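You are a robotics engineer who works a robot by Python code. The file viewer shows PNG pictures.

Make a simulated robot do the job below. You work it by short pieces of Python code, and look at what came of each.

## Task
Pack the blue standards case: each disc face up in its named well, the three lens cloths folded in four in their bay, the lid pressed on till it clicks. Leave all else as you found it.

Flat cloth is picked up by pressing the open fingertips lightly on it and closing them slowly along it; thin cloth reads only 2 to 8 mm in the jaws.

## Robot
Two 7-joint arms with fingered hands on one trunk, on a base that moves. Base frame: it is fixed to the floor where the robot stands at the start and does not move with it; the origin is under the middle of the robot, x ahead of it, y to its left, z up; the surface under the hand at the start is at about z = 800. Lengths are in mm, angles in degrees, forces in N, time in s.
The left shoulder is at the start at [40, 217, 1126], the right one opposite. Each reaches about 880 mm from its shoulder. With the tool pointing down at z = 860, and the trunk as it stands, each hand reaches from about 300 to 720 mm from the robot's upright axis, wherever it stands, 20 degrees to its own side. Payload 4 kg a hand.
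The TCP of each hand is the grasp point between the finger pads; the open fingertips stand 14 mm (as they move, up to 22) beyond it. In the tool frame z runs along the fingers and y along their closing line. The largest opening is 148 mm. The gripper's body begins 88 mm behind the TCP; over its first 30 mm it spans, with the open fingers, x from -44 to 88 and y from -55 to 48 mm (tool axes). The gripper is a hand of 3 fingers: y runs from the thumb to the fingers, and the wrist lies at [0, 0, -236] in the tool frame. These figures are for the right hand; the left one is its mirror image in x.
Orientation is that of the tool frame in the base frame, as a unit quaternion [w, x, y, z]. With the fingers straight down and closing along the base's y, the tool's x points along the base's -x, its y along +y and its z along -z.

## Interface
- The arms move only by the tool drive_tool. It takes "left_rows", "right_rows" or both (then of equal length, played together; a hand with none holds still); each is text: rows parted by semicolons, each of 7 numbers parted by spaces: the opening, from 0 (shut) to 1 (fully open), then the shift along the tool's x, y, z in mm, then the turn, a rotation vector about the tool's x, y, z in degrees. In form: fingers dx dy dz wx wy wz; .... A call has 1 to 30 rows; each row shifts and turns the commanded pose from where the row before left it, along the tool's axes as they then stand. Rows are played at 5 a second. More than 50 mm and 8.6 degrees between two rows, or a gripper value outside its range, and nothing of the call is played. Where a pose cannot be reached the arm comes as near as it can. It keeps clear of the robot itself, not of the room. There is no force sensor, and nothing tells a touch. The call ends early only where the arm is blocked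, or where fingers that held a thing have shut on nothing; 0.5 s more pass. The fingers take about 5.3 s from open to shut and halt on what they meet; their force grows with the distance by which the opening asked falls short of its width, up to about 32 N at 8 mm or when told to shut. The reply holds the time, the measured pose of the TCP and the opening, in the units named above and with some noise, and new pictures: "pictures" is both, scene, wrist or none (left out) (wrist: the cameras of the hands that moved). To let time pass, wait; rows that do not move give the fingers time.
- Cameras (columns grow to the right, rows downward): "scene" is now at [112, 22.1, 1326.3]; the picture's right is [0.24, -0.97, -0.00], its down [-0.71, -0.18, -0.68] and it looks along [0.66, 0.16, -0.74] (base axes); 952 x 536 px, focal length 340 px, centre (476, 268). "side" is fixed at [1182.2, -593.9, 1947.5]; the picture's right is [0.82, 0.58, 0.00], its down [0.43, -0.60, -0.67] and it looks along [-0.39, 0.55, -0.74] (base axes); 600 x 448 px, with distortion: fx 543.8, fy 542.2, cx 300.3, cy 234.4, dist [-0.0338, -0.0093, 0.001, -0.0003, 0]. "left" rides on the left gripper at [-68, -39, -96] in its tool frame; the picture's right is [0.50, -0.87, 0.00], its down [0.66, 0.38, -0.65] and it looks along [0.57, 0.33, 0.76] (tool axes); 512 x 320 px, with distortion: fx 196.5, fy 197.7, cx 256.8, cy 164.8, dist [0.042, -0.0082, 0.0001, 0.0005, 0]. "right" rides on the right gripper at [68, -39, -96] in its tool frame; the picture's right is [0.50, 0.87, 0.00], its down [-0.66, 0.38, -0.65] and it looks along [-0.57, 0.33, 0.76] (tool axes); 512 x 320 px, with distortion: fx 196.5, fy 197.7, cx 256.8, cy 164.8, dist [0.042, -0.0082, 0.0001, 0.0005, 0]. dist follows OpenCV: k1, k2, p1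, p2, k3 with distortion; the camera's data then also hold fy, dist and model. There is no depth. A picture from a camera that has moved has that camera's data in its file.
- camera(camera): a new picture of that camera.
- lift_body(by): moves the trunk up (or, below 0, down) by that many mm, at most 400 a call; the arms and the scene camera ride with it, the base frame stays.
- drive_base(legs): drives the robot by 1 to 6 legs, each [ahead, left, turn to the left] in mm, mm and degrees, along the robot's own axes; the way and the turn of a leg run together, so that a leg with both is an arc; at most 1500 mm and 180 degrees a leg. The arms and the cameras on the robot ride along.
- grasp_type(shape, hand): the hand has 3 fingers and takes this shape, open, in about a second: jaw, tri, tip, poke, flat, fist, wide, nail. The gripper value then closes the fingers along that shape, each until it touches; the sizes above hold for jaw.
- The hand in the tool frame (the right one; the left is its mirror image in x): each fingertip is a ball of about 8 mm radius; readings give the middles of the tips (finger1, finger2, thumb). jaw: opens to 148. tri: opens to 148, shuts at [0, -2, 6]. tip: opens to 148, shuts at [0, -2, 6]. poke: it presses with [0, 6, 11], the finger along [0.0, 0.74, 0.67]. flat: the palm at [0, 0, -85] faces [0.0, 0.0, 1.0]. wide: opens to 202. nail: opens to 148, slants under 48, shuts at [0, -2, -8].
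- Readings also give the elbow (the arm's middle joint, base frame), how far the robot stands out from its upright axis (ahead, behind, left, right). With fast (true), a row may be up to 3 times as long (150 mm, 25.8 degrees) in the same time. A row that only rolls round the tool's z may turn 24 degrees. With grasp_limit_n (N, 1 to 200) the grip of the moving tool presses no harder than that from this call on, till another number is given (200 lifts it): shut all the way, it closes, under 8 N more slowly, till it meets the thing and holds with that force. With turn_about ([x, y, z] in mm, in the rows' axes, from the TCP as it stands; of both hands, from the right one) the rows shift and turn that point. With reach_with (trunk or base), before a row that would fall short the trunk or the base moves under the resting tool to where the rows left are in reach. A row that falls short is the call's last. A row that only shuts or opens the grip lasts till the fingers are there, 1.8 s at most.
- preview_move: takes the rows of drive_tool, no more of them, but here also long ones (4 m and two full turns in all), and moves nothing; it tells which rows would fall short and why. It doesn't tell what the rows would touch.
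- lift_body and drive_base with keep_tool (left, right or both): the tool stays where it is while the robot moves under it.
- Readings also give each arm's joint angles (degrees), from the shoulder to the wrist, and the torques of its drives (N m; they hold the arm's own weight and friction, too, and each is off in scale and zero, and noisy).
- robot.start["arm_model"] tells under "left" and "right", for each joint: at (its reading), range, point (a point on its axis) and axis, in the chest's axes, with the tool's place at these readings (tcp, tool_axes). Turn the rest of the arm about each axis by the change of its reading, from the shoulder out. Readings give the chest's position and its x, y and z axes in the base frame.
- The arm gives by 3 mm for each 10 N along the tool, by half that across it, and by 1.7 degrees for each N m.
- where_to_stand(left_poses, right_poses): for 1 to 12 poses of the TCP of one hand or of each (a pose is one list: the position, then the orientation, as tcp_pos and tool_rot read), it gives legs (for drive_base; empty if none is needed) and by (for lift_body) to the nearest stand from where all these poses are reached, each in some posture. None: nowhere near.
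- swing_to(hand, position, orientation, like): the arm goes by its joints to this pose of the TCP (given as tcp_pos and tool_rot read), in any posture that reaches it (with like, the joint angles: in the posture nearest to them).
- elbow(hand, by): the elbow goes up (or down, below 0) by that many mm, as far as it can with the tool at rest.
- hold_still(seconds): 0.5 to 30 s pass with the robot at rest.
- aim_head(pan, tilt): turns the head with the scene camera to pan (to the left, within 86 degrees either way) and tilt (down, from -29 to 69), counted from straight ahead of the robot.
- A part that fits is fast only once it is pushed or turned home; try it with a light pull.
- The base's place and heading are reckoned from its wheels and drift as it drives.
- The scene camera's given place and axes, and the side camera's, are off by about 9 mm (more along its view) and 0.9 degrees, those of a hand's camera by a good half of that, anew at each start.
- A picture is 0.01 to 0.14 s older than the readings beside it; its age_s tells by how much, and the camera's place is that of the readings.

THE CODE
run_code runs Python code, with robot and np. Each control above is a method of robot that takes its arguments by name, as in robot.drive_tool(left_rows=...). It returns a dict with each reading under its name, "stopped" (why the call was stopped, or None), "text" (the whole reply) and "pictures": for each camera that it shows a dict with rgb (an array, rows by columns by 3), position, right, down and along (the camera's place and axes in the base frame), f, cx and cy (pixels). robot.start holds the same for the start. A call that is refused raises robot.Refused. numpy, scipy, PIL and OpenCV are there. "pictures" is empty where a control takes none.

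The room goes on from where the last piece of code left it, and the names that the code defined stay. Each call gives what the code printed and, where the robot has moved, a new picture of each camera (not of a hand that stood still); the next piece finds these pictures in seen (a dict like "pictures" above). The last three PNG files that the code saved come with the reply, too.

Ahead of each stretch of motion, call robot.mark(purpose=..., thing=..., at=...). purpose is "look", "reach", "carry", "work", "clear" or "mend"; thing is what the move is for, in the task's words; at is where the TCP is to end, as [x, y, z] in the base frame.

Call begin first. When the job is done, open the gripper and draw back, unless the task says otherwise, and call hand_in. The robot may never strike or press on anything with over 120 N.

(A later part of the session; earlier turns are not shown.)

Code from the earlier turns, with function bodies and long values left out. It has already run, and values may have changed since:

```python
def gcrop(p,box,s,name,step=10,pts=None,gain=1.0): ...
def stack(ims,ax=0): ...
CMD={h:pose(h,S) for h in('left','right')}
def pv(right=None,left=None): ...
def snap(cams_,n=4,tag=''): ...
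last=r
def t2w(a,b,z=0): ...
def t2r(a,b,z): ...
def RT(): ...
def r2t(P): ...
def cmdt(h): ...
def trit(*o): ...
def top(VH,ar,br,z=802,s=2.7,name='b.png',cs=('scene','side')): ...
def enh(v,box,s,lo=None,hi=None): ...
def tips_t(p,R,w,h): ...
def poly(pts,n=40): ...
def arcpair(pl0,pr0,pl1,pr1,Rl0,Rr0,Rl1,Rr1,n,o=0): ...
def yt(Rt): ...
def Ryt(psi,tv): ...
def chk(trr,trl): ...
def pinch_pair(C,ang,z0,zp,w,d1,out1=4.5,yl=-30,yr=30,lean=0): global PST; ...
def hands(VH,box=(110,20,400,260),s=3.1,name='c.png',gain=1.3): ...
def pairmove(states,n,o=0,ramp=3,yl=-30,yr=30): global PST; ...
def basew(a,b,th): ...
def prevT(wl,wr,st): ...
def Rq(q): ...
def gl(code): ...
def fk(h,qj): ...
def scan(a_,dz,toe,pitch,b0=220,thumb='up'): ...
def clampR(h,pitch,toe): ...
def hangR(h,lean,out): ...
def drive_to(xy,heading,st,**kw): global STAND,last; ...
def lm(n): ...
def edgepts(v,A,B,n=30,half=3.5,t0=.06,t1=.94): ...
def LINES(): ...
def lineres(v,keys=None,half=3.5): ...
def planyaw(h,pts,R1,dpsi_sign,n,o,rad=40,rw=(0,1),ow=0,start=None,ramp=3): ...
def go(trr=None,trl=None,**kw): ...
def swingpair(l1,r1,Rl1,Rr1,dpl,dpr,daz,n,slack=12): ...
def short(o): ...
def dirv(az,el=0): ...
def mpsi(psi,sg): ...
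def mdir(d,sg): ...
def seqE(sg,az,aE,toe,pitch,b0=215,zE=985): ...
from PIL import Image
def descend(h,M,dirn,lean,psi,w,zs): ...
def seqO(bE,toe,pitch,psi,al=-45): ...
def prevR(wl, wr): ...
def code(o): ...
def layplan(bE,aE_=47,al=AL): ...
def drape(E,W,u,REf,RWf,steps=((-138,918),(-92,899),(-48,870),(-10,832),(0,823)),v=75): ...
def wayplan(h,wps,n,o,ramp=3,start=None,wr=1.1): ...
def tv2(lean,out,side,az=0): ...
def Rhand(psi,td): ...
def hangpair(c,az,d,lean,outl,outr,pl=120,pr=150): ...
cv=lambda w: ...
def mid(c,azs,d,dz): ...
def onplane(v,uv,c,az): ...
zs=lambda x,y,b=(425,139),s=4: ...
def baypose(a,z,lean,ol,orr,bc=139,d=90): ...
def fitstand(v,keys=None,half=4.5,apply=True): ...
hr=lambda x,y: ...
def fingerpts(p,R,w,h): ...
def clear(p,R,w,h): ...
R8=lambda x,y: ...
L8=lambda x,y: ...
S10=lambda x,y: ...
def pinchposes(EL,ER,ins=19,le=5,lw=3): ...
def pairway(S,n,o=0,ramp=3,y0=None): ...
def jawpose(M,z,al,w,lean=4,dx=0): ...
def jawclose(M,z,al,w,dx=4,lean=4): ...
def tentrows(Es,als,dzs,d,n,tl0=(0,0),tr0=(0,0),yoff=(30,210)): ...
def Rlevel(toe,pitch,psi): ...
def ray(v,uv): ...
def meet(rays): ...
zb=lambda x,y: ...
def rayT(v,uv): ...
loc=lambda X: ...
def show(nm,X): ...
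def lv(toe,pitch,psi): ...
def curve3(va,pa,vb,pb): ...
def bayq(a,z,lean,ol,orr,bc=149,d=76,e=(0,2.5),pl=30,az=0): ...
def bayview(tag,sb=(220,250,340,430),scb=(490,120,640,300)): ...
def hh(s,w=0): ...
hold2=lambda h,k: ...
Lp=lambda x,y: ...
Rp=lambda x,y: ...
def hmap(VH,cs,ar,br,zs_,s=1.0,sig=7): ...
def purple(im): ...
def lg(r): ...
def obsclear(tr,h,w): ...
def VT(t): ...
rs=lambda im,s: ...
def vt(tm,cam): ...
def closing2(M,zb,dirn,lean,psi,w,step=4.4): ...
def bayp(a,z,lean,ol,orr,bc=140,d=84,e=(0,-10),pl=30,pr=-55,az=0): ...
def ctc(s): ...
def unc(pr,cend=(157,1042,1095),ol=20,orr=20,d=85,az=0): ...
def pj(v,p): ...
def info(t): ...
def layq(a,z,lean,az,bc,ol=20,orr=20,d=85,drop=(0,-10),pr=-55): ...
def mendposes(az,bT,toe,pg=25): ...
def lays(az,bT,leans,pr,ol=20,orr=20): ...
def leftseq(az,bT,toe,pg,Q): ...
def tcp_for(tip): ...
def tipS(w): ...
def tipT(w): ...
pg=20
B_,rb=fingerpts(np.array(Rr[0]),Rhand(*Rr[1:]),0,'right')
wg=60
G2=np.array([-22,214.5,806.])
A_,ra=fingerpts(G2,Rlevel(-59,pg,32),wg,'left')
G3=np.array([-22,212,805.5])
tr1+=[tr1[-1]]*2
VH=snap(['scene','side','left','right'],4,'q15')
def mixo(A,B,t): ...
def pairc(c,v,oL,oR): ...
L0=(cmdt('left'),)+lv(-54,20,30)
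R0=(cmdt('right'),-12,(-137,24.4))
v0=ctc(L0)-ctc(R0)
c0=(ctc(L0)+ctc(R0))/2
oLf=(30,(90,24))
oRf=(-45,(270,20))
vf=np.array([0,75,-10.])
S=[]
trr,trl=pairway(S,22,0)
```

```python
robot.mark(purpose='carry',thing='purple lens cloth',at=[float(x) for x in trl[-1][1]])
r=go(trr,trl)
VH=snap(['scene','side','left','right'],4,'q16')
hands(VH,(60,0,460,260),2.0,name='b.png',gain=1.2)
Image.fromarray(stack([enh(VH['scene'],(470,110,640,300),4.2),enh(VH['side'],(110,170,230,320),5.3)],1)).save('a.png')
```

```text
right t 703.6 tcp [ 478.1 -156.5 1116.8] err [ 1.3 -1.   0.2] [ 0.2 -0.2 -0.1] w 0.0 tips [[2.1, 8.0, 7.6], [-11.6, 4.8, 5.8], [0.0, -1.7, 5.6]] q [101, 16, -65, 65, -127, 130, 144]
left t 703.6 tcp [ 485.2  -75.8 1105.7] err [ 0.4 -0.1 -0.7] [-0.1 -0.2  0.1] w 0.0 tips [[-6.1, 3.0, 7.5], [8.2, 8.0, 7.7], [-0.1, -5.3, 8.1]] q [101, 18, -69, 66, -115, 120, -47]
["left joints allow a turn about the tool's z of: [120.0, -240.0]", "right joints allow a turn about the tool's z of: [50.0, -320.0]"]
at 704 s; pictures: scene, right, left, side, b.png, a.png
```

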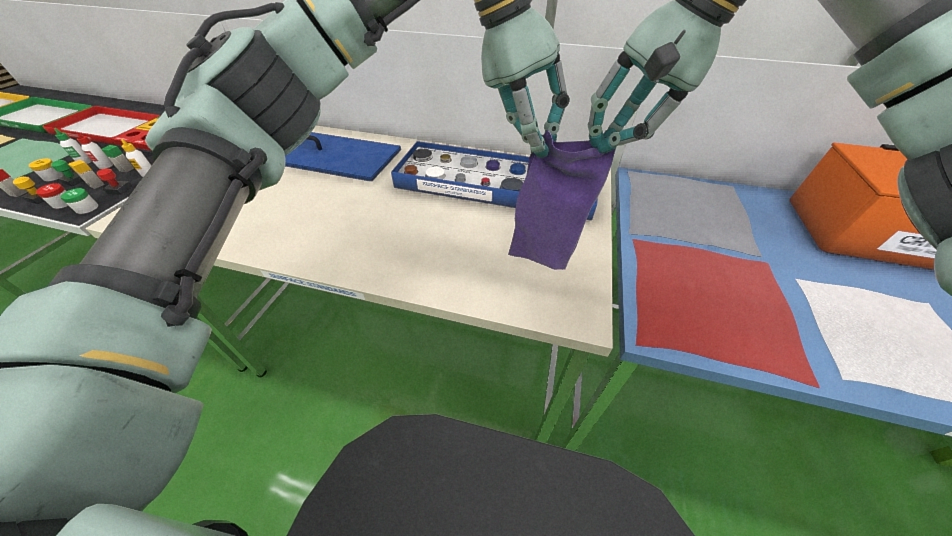

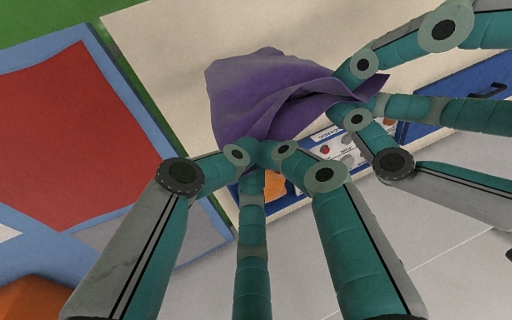

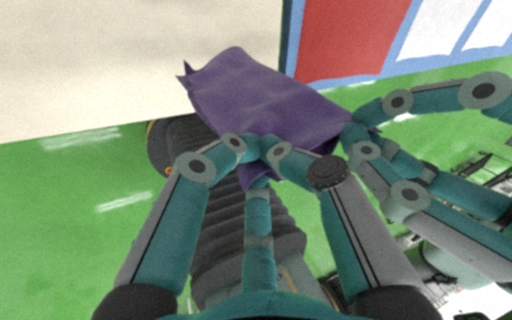

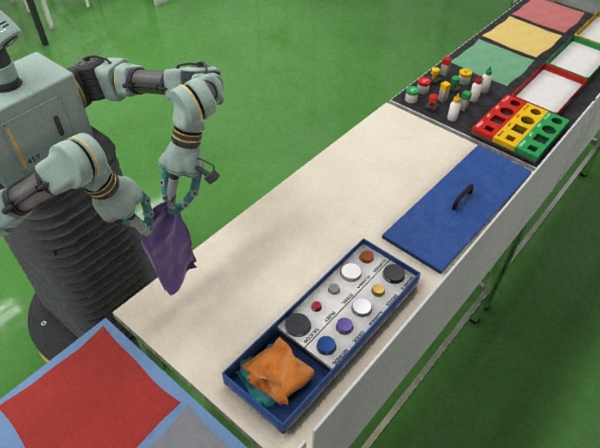

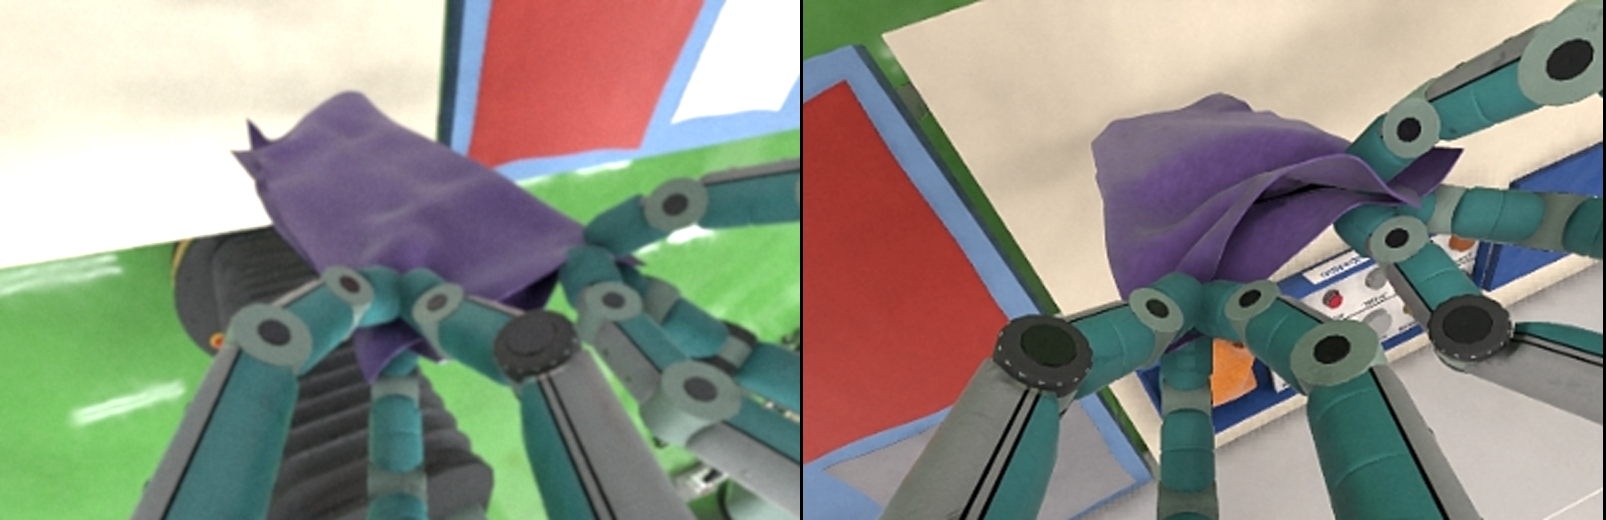

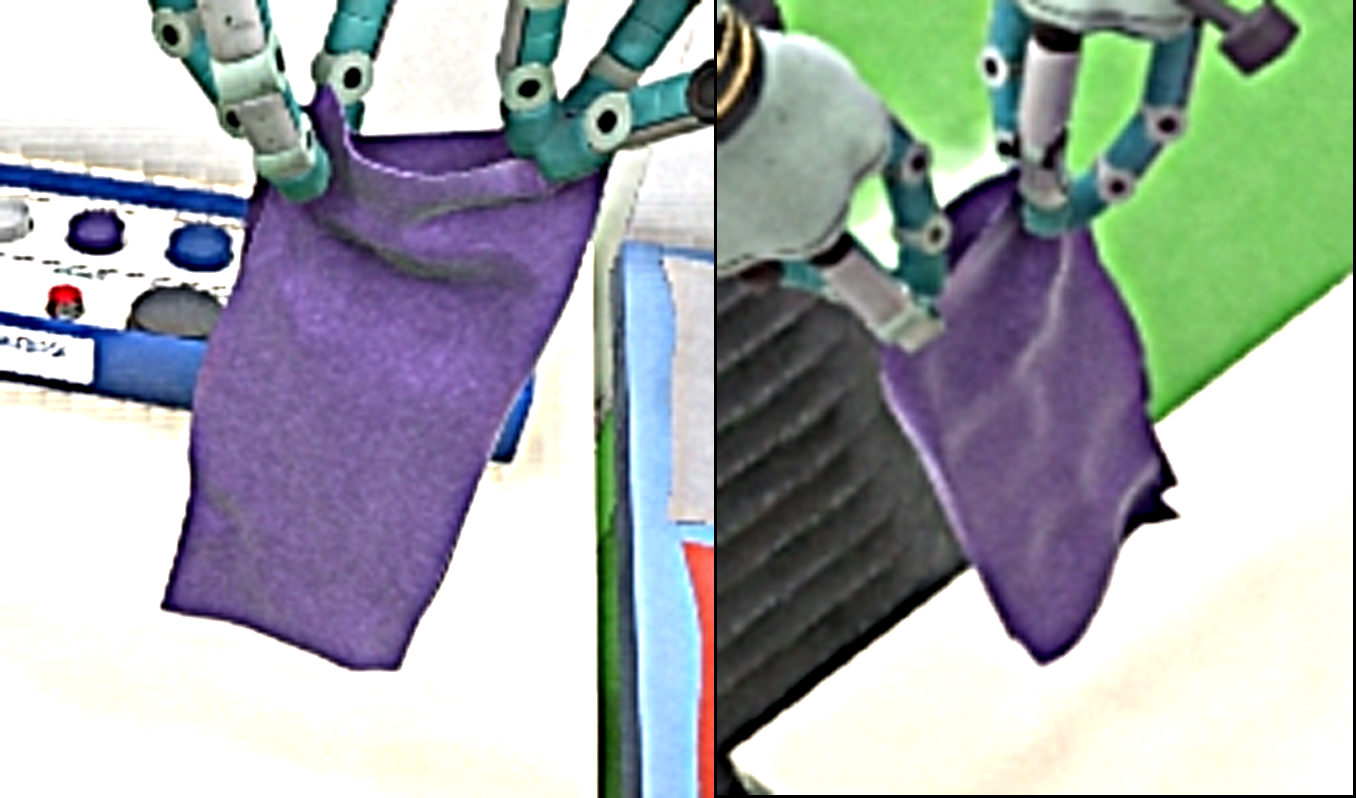

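```python
sc,sd,lf,rt=[VH[c] for c in('scene','side','left','right')]
s1=(110+(1178-717)/5.3,170+517/5.3); s2=(110+(1178-717)/5.3,170+483/5.3)
l1=(60+248/2,119/2); l2=(60+232/2,151/2)
for s_ in(s1,s2):
    for l_ in(l1,l2): print(trit((sd,s_),(lf,l_)))
print('near corner',trit((sc,(470+161/4.2,110+607/4.2)),(lf,l2)),trit((sc,(470+161/4.2,110+607/4.2)),(lf,l1)))
print('fold hem',trit((sc,(470+398/4.2,110+668/4.2)),(lf,(60+348/2,92/2))),trit((sc,(470+398/4.2,110+668/4.2)),(sd,(110+(1045-717)/5.3,170+664/5.3))))
# bay as it lies
V=VT('q15')
Z,best=hmap({'scene':V['scene'],'side':V['side']},('scene','side'),(345,535),(45,235),np.arange(805,870,2.))
print(np.round(Z[10::15,10::15]).astype(int))
top(V,(335,545),(30,245),838,3.2,name='b.png')
```

```text
(array([115. , 195.3, 888.5]), np.float64(0.8))
(array([ 88.7, 209.9, 853.1]), np.float64(1.9))
(array([120. , 197.1, 915.7]), np.float64(0.1))
(array([ 96.2, 210.5, 884.3]), np.float64(1.3))
near corner (array([ 94.2, 209.6, 883.2]), np.float64(0.3)) (array([108.8, 202.3, 871.1]), np.float64(6.7))
fold hem (array([118.6, 106. , 847.8]), np.float64(2.4)) (array([112.2, 107.3, 857.8]), np.float64(2.1))
[[835 835 853 853 853 867 853 853 853 853 853 853]
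 [835 829 833 833 833 833 833 833 831 827 869 855]
 [833 831 833 833 833 833 833 833 831 825 825 857]
 [833 831 831 823 833 833 833 833 833 825 823 855]
 [833 829 829 829 815 805 809 839 827 823 827 831]
 [833 833 819 823 857 857 821 829 821 825 819 805]
 [833 835 821 825 861 823 843 821 859 859 819 805]
 [835 837 847 851 843 845 829 835 859 859 819 831]
 [837 835 853 853 825 845 813 833 833 821 819 857]
 [831 839 855 855 835 835 837 835 835 827 853 857]
 [839 807 845 839 835 837 837 839 811 841 841 857]
 [843 851 867 839 835 837 837 839 811 807 841 851]]
at 704 s; pictures: b.png
```

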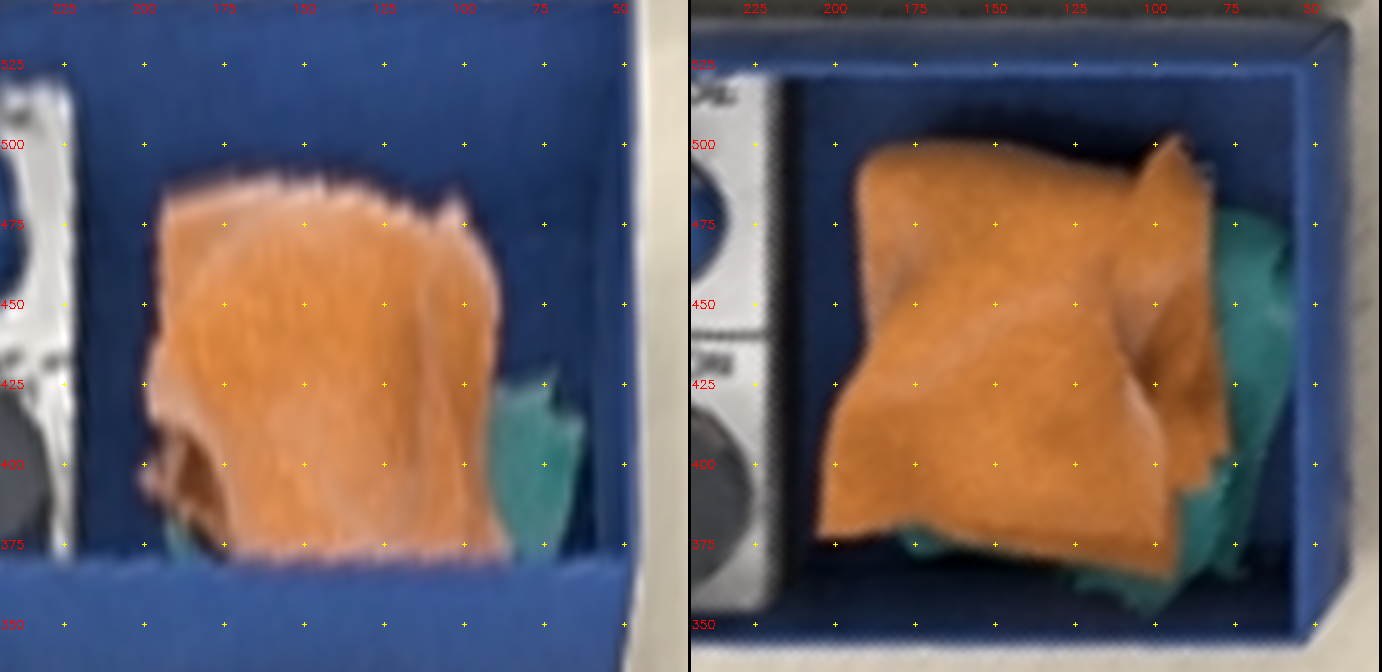

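```python
robot.mark(purpose='carry',thing='purple lens cloth',at=[float(x) for x in t2r(314,180,1106)])
r=drive_to(t2w(-257,137,0),-5.3,'st11')
VH=snap(['scene','side'],4,'q17')
fitstand(VH['scene'],keys=['front','right','cfar','cleft','cbot'])
print('base',r2t(np.r_[last['robot x, y, heading'][:2],0]),cmdt('left'),cmdt('right'),yt(RT().T@CMD['left'][1]))
```

```text
leg [214.9  -1.6] -0.7325691969020722 wanted [125.3 -83.1] got [125.2, -83.4, -5.7] None
stand shift [-1.3  0.7 -0.1]
stand shift [-0.1  0.1 -0. ]
{'front': (10, -0.5, 0.1), 'right': (30, -0.3, 0.1), 'cfar': (21, -0.8, 0.1), 'cleft': (30, -0.8, 0.2), 'cright': (30, 0.95, 0.15), 'cbot': (30, -0.95, 0.15)}
base [-258.5  137.4    0. ] [ 315.6  174.6 1105.6] [ 315.    94.  1116.2] (np.float64(29.374093603506033), array([ 0.1, 24.1]))
at 706 s; pictures: scene, right, left, side
```

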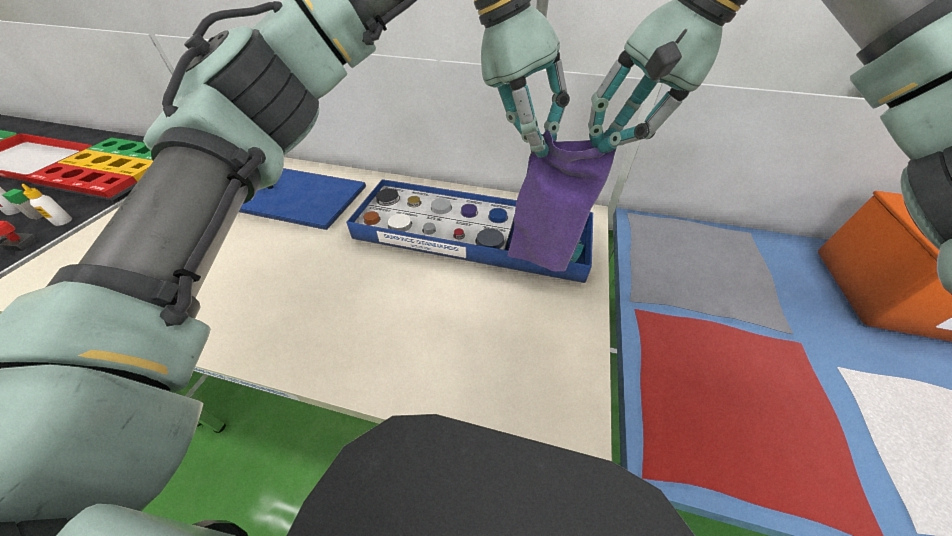

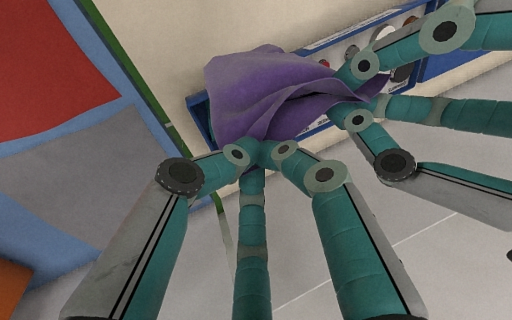

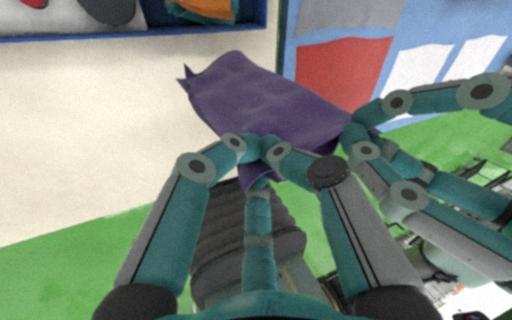

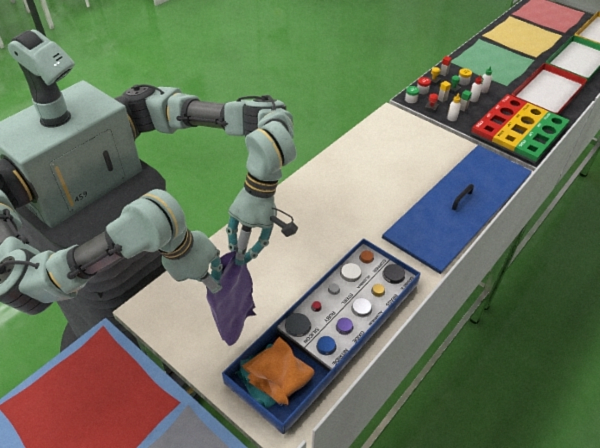

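```python
def bp(a,z,lean,e,bc=133,D=76,ol=24,orr=20,pr=-45,pl=30):
    v=np.array([2*e[0],0,2*e[1]],float); v[1]=np.sqrt(D**2-v@v)
    return pairc((a,bc,z-6.5),v,(pl,tv2(lean,ol,1)),(pr,tv2(lean,orr,-1)))
PB=[(340,1118,0,(3,-6)),(362,1104,0,(4,-7)),(366,1087,2,(4,-7)),(382,1074,8,(4,-7)),(395,1060,14,(3,-7)),(409,1044,18,(2,-7)),(436,1019,23,(0,-7)),(470,992,27,(-2,-6)),(499,966,31,(-4,-5)),(491,950,31,(3,-6)),(464,928,31,(8,-3)),(430,905,29,(10,0)),(395,886,25,(11,2))]
SB=[bp(*p) for p in PB]
print([hh(s) for s in SB],hh(SB[-1],24)); print([(clear(s[0][0],Rhand(*s[0][1:]),24,'left'),clear(s[1][0],Rhand(*s[1][1:]),24,'right')) for s in SB[-5:]])
trr,trl=pairway(SB,30,0); print(pv(trr,trl))
trr,trl=pairway(SB[:2],6,0,ramp=2); chk(trr,trl)
robot.mark(purpose='work',thing='purple lens cloth (lay and fold it in its bay)',at=[float(x) for x in t2r(*SB[-1][0][0])])
r=go(trr,trl)
VH=bayview('q18',sb=(200,240,340,420),scb=(490,120,640,300))
```

```text
[35.7, 36.3, 36.1, 35.6, 34.1, 32.6, 30.0, 27.8, 25.6, 32.0, 37.5, 40.3, 41.7] 34.2
[(('panel', 39.1), ('panel', 42.8)), (('panel', 40.1), ('panel', 57.8)), (('panel', 62.1), ('right', 60.8)), (('near', 55.9), ('right', 37.7)), (('near', 26.2), ('near', 14.3))]
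every row is in reach
right max step 10.2 max turn 0.4 6
left max step 11.9 max turn 0.3 6
dist [81. 81. 81. 81. 81. 81.]
right t 710.4 tcp [ 732.  -187.4 1111.7] err [-2.3  0.4  0.6] [-0.3 -0.2  0. ] w 0.0 tips [[2.1, 8.0, 7.6], [-11.0, 4.9, 6.2], [0.0, -1.7, 5.6]] q [104, 10, -70, 46, -126, 129, 131]
left t 710.4 tcp [ 748.1 -108.9 1097.5] err [-2.   0.6  0.6] [-0.1 -0.2 -0.1] w 0.0 tips [[-6.1, 3.0, 7.5], [8.2, 8.0, 7.7], [-0.1, -5.3, 8.1]] q [103, 11, -74, 46, -115, 120, -60]
["left joints allow a turn about the tool's z of: [110.0, -250.0]", "right joints allow a turn about the tool's z of: [50.0, -300.0]"]
at 710 s; pictures: scene, right, left, side, a.png, c.png
```

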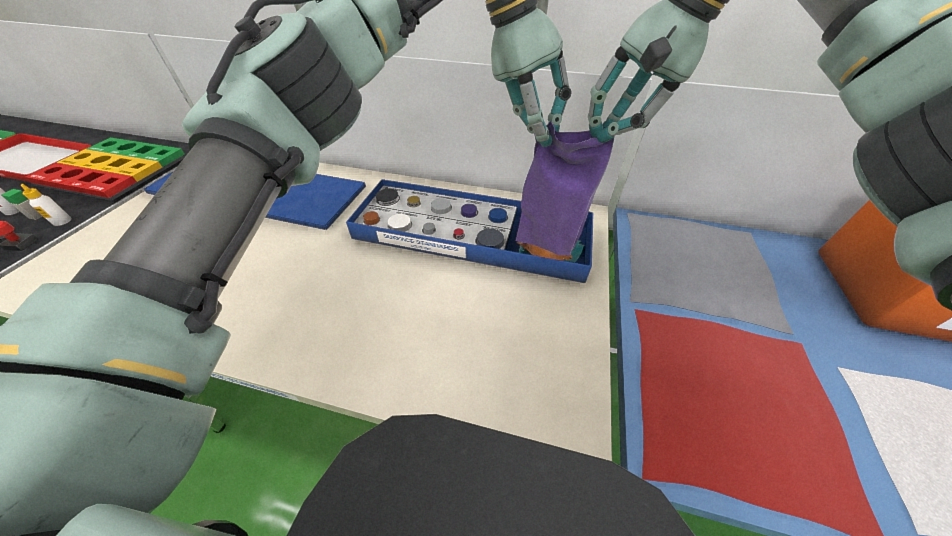

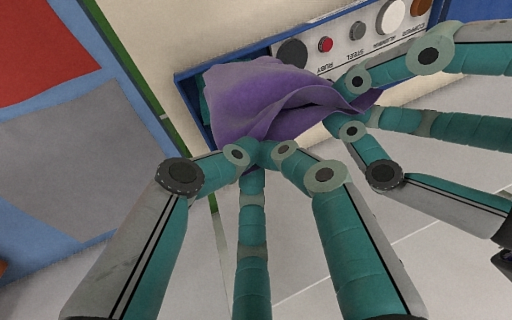

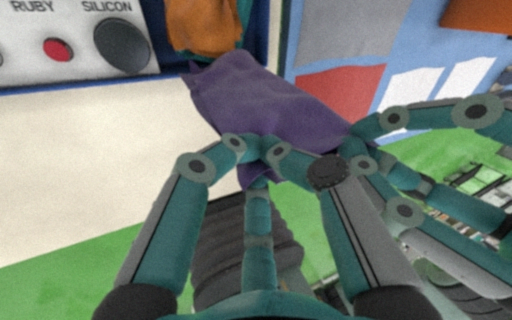

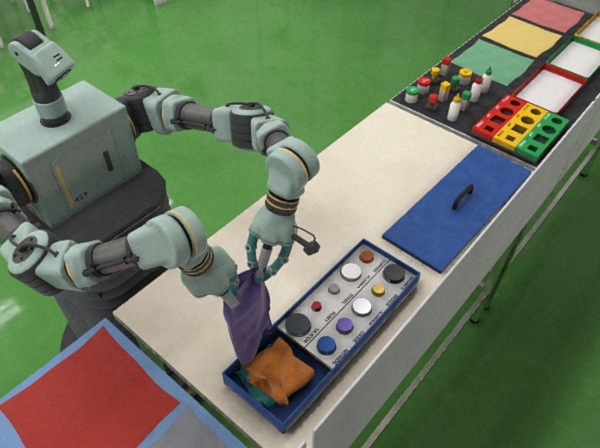

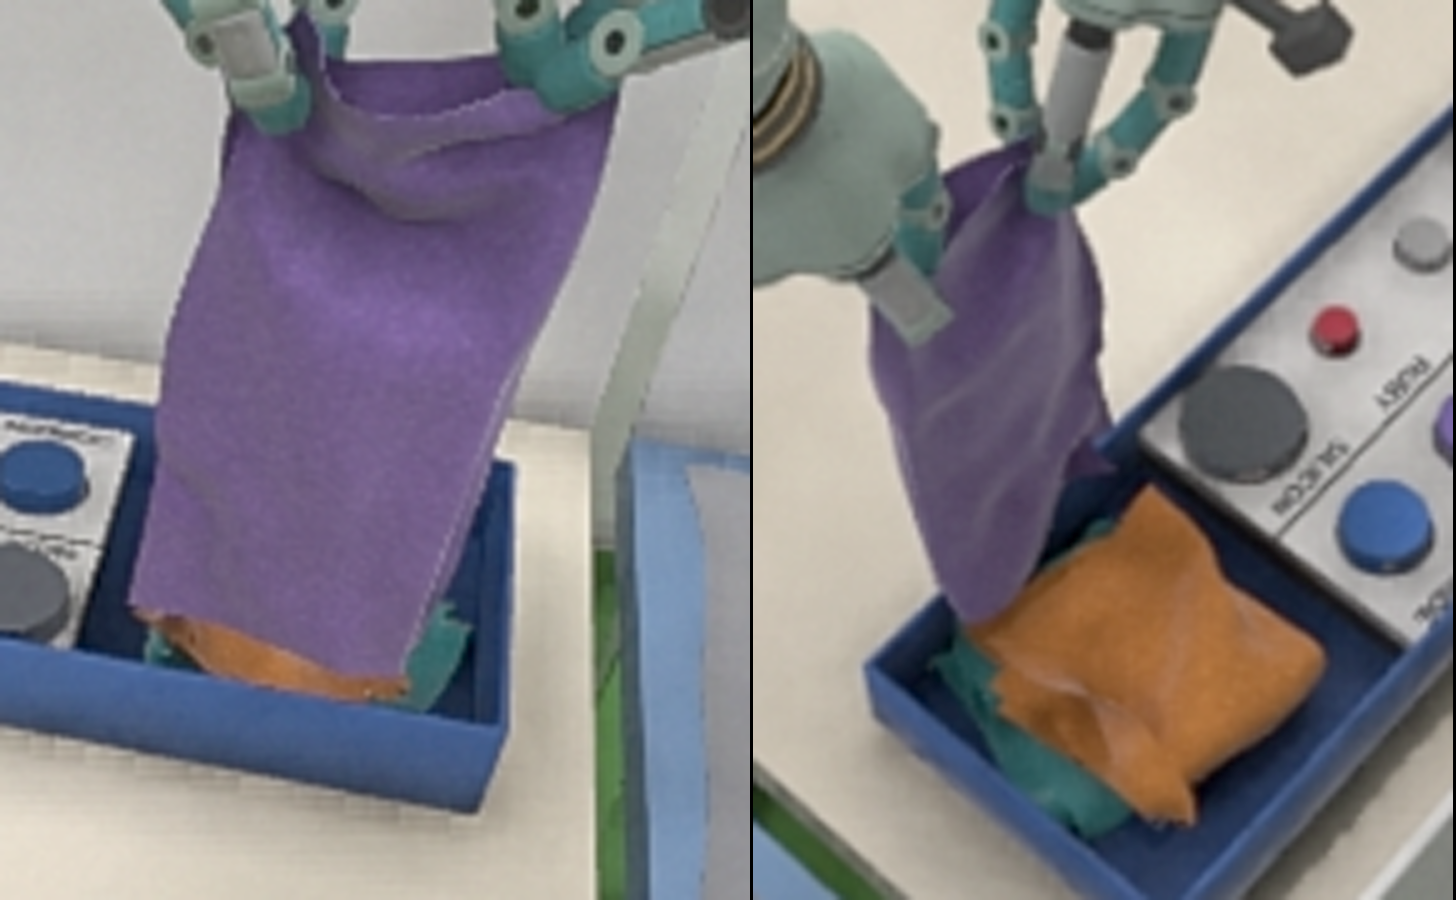

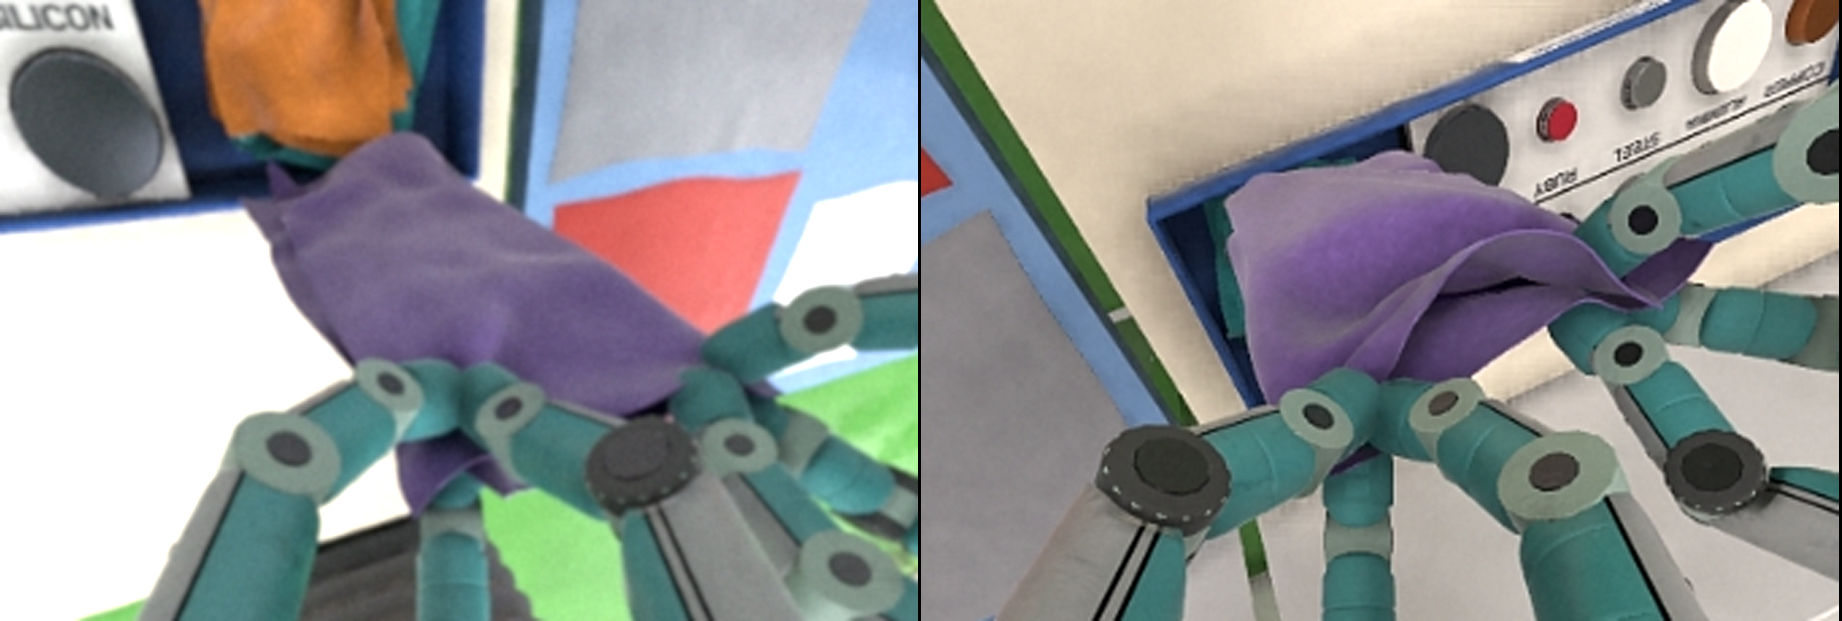

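```python
sc,sd,lf,rt=[VH[c] for c in('scene','side','left','right')]
Lq=lambda x,y:(90+x/2.7,y/2.7)
print('near',trit((sc,(490+134/5,120+608/5)),(lf,Lq(241,202))))
print('far',trit((sd,(200+(1115-753)/5,240+468/5)),(lf,Lq(272,165))))
print('fold',trit((sc,(490+403/5,120+680/5)),(lf,Lq(405,132))),trit((sc,(490+403/5,120+680/5)),(sd,(200+(972-753)/5,240+623/5))))
print('orange FL tube',trit((lf,Lq(222,137)),(sd,(200+(1152-753)/5,240+485/5))), 'orange FR',trit((lf,Lq(395,128)),(sc,(490+410/5,120+690/5))))
```

```text
near (array([357.7, 197. , 873.3]), np.float64(0.5))
far (array([378.1, 180.7, 883.4]), np.float64(2.0))
fold (array([377.2,  90.2, 841.2]), np.float64(2.1)) (array([371.3,  91.6, 850.1]), np.float64(1.8))
orange FL tube (array([384.6, 198.6, 852.2]), np.float64(1.1)) orange FR (array([378.6,  89.8, 833.7]), np.float64(4.4))
at 710 s; pictures: none, as the robot has not moved
```

```python
PB=[(373,1091,2,(5,-8)),(381,1073,8,(5,-8)),(393,1057,14,(4,-8)),(408,1042,18,(3,-7)),(436,1019,23,(0,-7))]
SB=[bp(*p) for p in PB]
trr,trl=pairway(SB,12,0,ramp=2); chk(trr,trl)
r=go(trr,trl)
VH=bayview('q19',sb=(210,250,350,430),scb=(490,120,640,300))
```

```text
right max step 11.6 max turn 3.8 12
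left max step 11.2 max turn 3.8 12
dist [81. 81. 81. 81. 81. 81. 81. 81. 81. 81. 81. 81.]
right t 713.3 tcp [ 806.8 -194.1 1026.4] err [-2.5  1.3  0.9] [ 0.1 -0.1 -0. ] w 0.0 tips [[2.1, 8.0, 7.6], [-11.0, 4.9, 6.2], [0.4, -2.6, 5.8]] q [88, 16, -61, 66, -139, 101, 150]
left t 713.3 tcp [ 815.  -114.9 1011.8] err [-2.2  1.1  0.4] [-0.1 -0.1  0.1] w 0.0 tips [[-6.1, 3.0, 7.5], [8.2, 8.0, 7.7], [-0.1, -5.3, 8.1]] q [89, 18, -68, 67, -127, 90, -40]
["left joints allow a turn about the tool's z of: [130.0, -230.0]", "right joints allow a turn about the tool's z of: [30.0, -330.0]"]
at 713 s; pictures: scene, right, left, side, a.png, c.png
```

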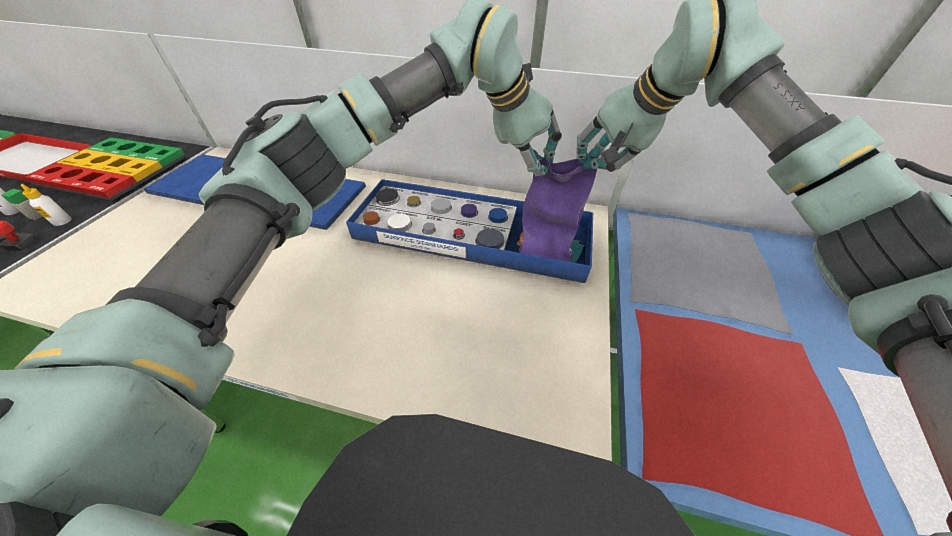

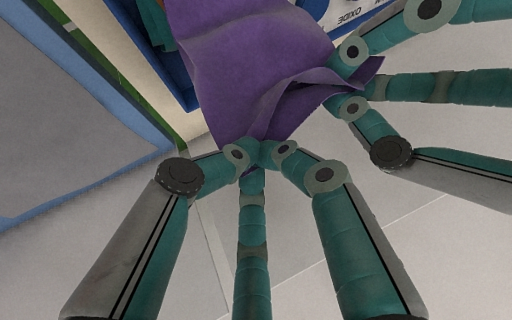

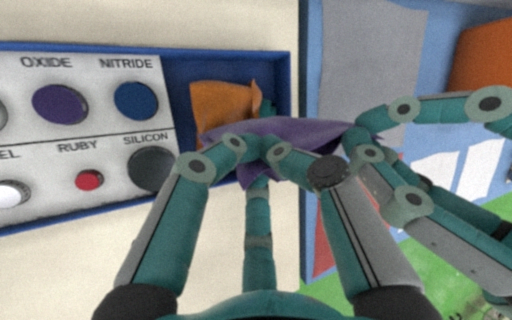

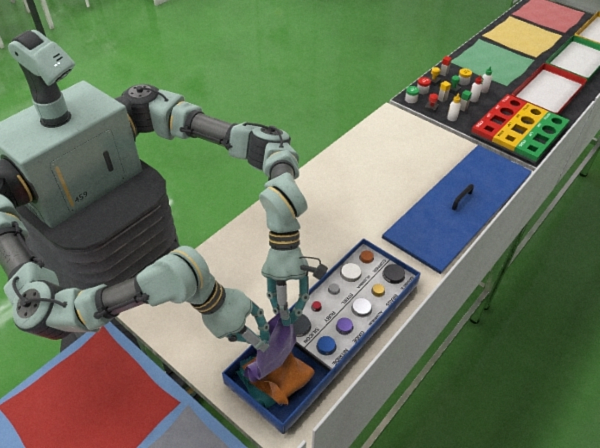

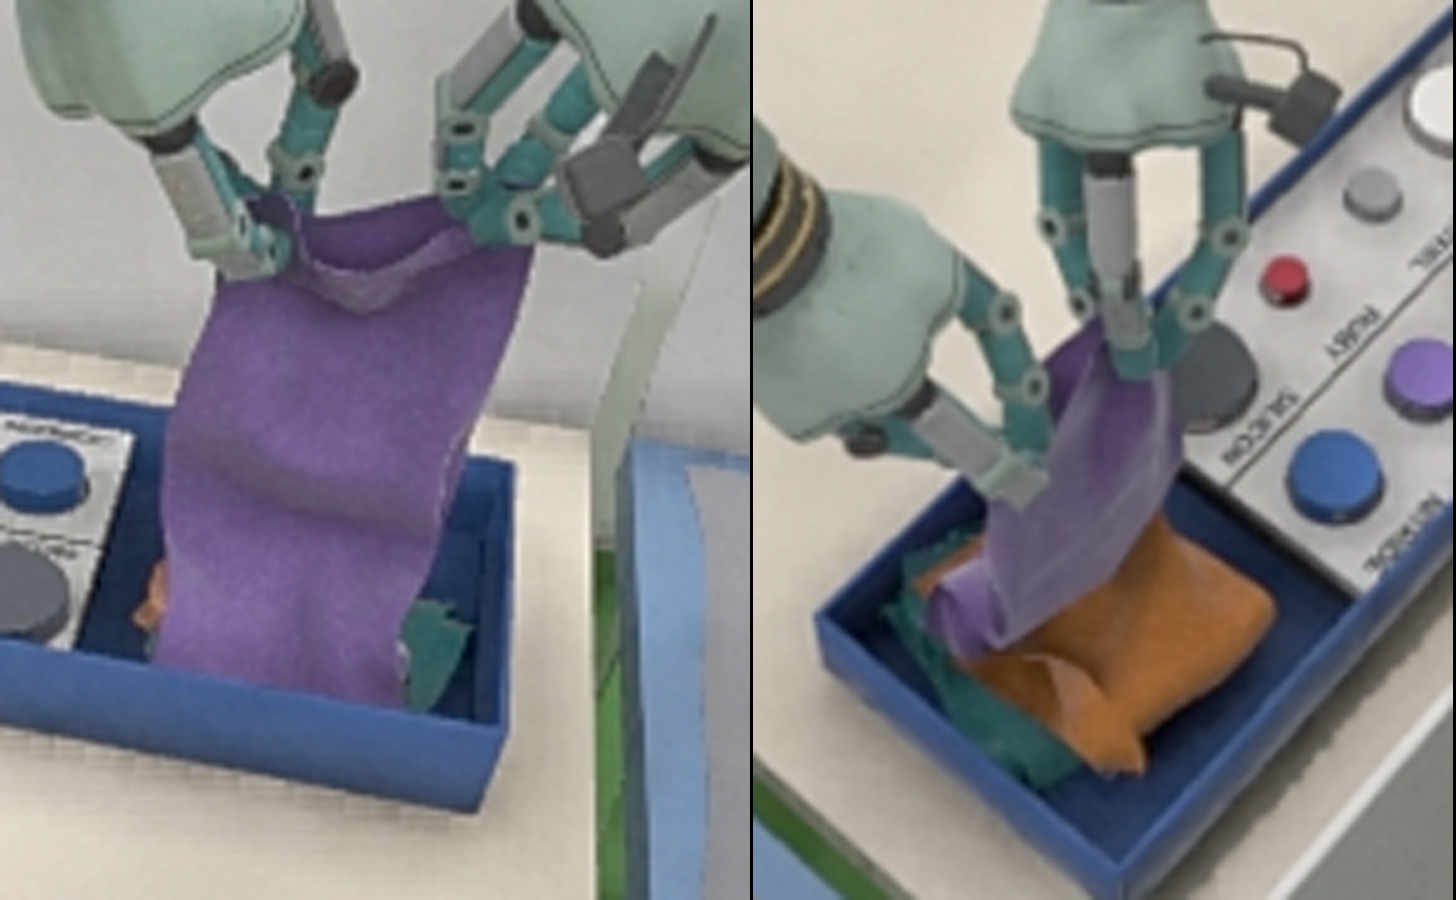

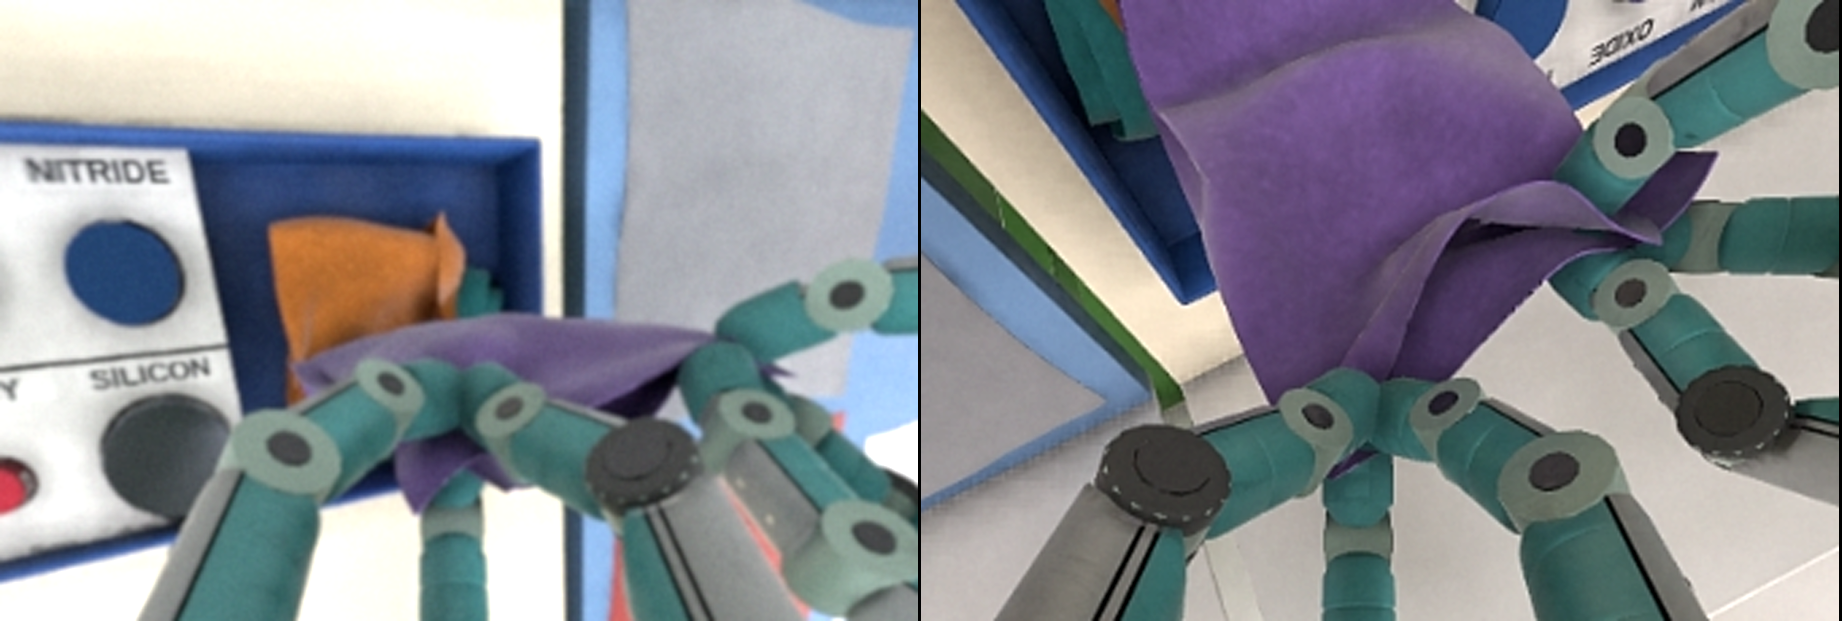

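```python
sc,sd,lf,rt=[VH[c] for c in('scene','side','left','right')]
V8=snap(['side','scene'],12,'q20'); sd=V8['side']; sc=V8['scene']
gcrop(sd,(228,335,300,405),13,'a.png',step=5,gain=1.5)
gcrop(sc,(510,200,595,275),11,'b.png',step=5,gain=1.5)
for b in(88,):
    for a,z in((370,830),(385,830),(385,860),(410,840),(410,870),(436,900)): print((a,b,z),pj(sd,(a,b,z)),pj(sc,(a,b,z)))
```

```text
(370, 88, 830) [241.4 370.7] [568.6 262.8]
(385, 88, 830) [246.2 374.7] [569.1 257.8]
(385, 88, 860) [245.2 368.3] [572.2 247.1]
(410, 88, 840) [254.  379.4] [570.8 246.2]
(410, 88, 870) [253.2 372.9] [574.  235.3]
(436, 88, 900) [261.4 373.6] [577.9 215.8]
at 713 s; pictures: a.png, b.png
```

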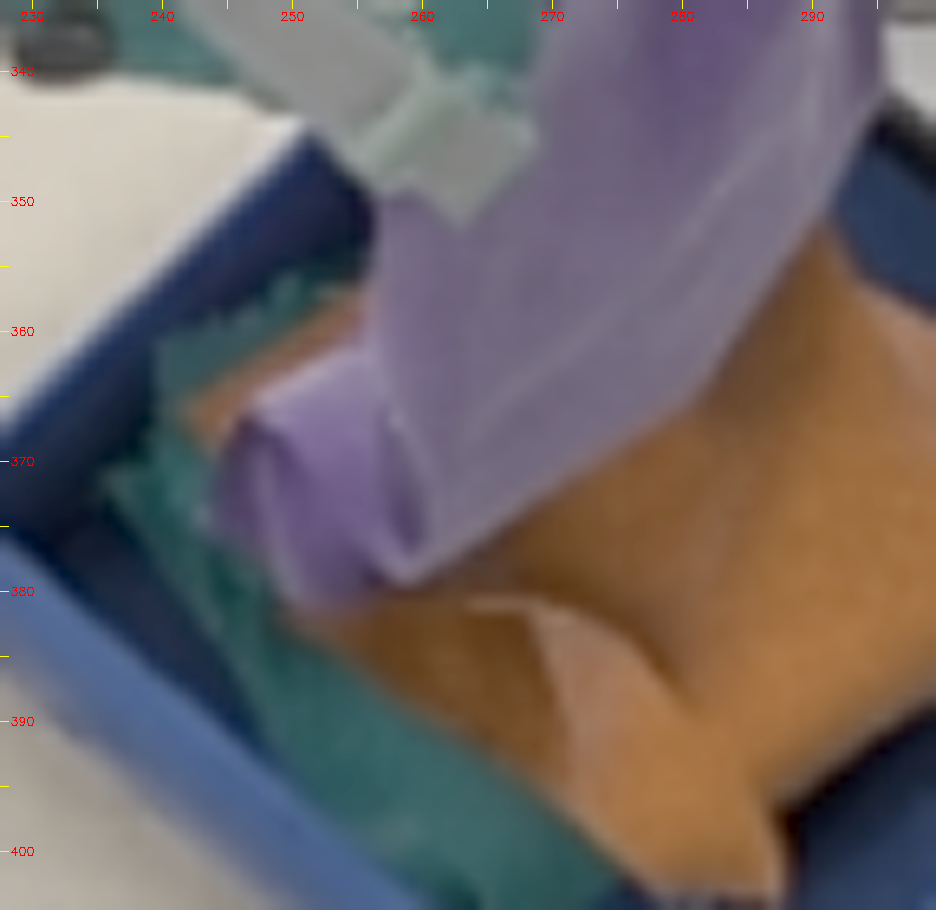

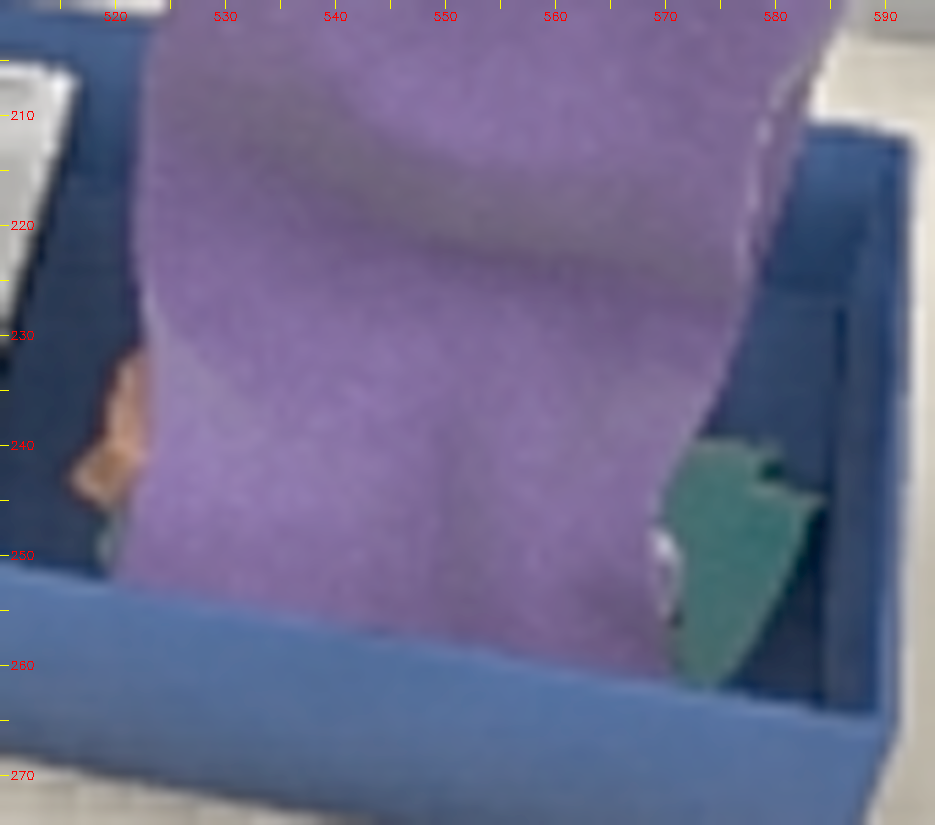

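```python
PB=[(418,1058,15,(2,-8)),(388,1096,5,(7,-9)),(367,1106,0,(10,-11))]
SB=[bp(*p,bc=b_) for p,b_ in zip(PB,(134,137,141))]
trr,trl=pairway(SB,10,0,ramp=2); chk(trr,trl)
robot.mark(purpose='mend',thing='purple lens cloth (land its hem again)',at=[float(x) for x in trl[-1][1]])
r=go(trr,trl)
VH=bayview('q21',sb=(200,240,340,420),scb=(490,120,640,300))
```

```text
right max step 15.1 max turn 2.8 10
left max step 13.5 max turn 2.8 10
dist [81. 81. 81. 81. 81. 81. 81. 81. 81. 81.]
right t 715.8 tcp [ 732.3 -176.7 1118. ] err [-2.1  0.9  0.9] [ 0.  -0.1  0.3] w 0.0 tips [[2.3, 8.4, 6.2], [-11.0, 4.9, 6.2], [0.4, -2.6, 5.8]] q [105, 9, -70, 44, -126, 129, 131]
left t 715.8 tcp [ 760.  -103.5 1095.3] err [-1.7  1.3  0.4] [-0.1 -0.1  0.1] w 0.0 tips [[-6.1, 3.0, 7.5], [8.2, 8.0, 7.7], [-0.1, -5.3, 8.1]] q [104, 9, -77, 40, -113, 120, -64]
["left joints allow a turn about the tool's z of: [100.0, -250.0]", "right joints allow a turn about the tool's z of: [50.0, -300.0]"]
at 716 s; pictures: scene, right, left, side, a.png, c.png
```

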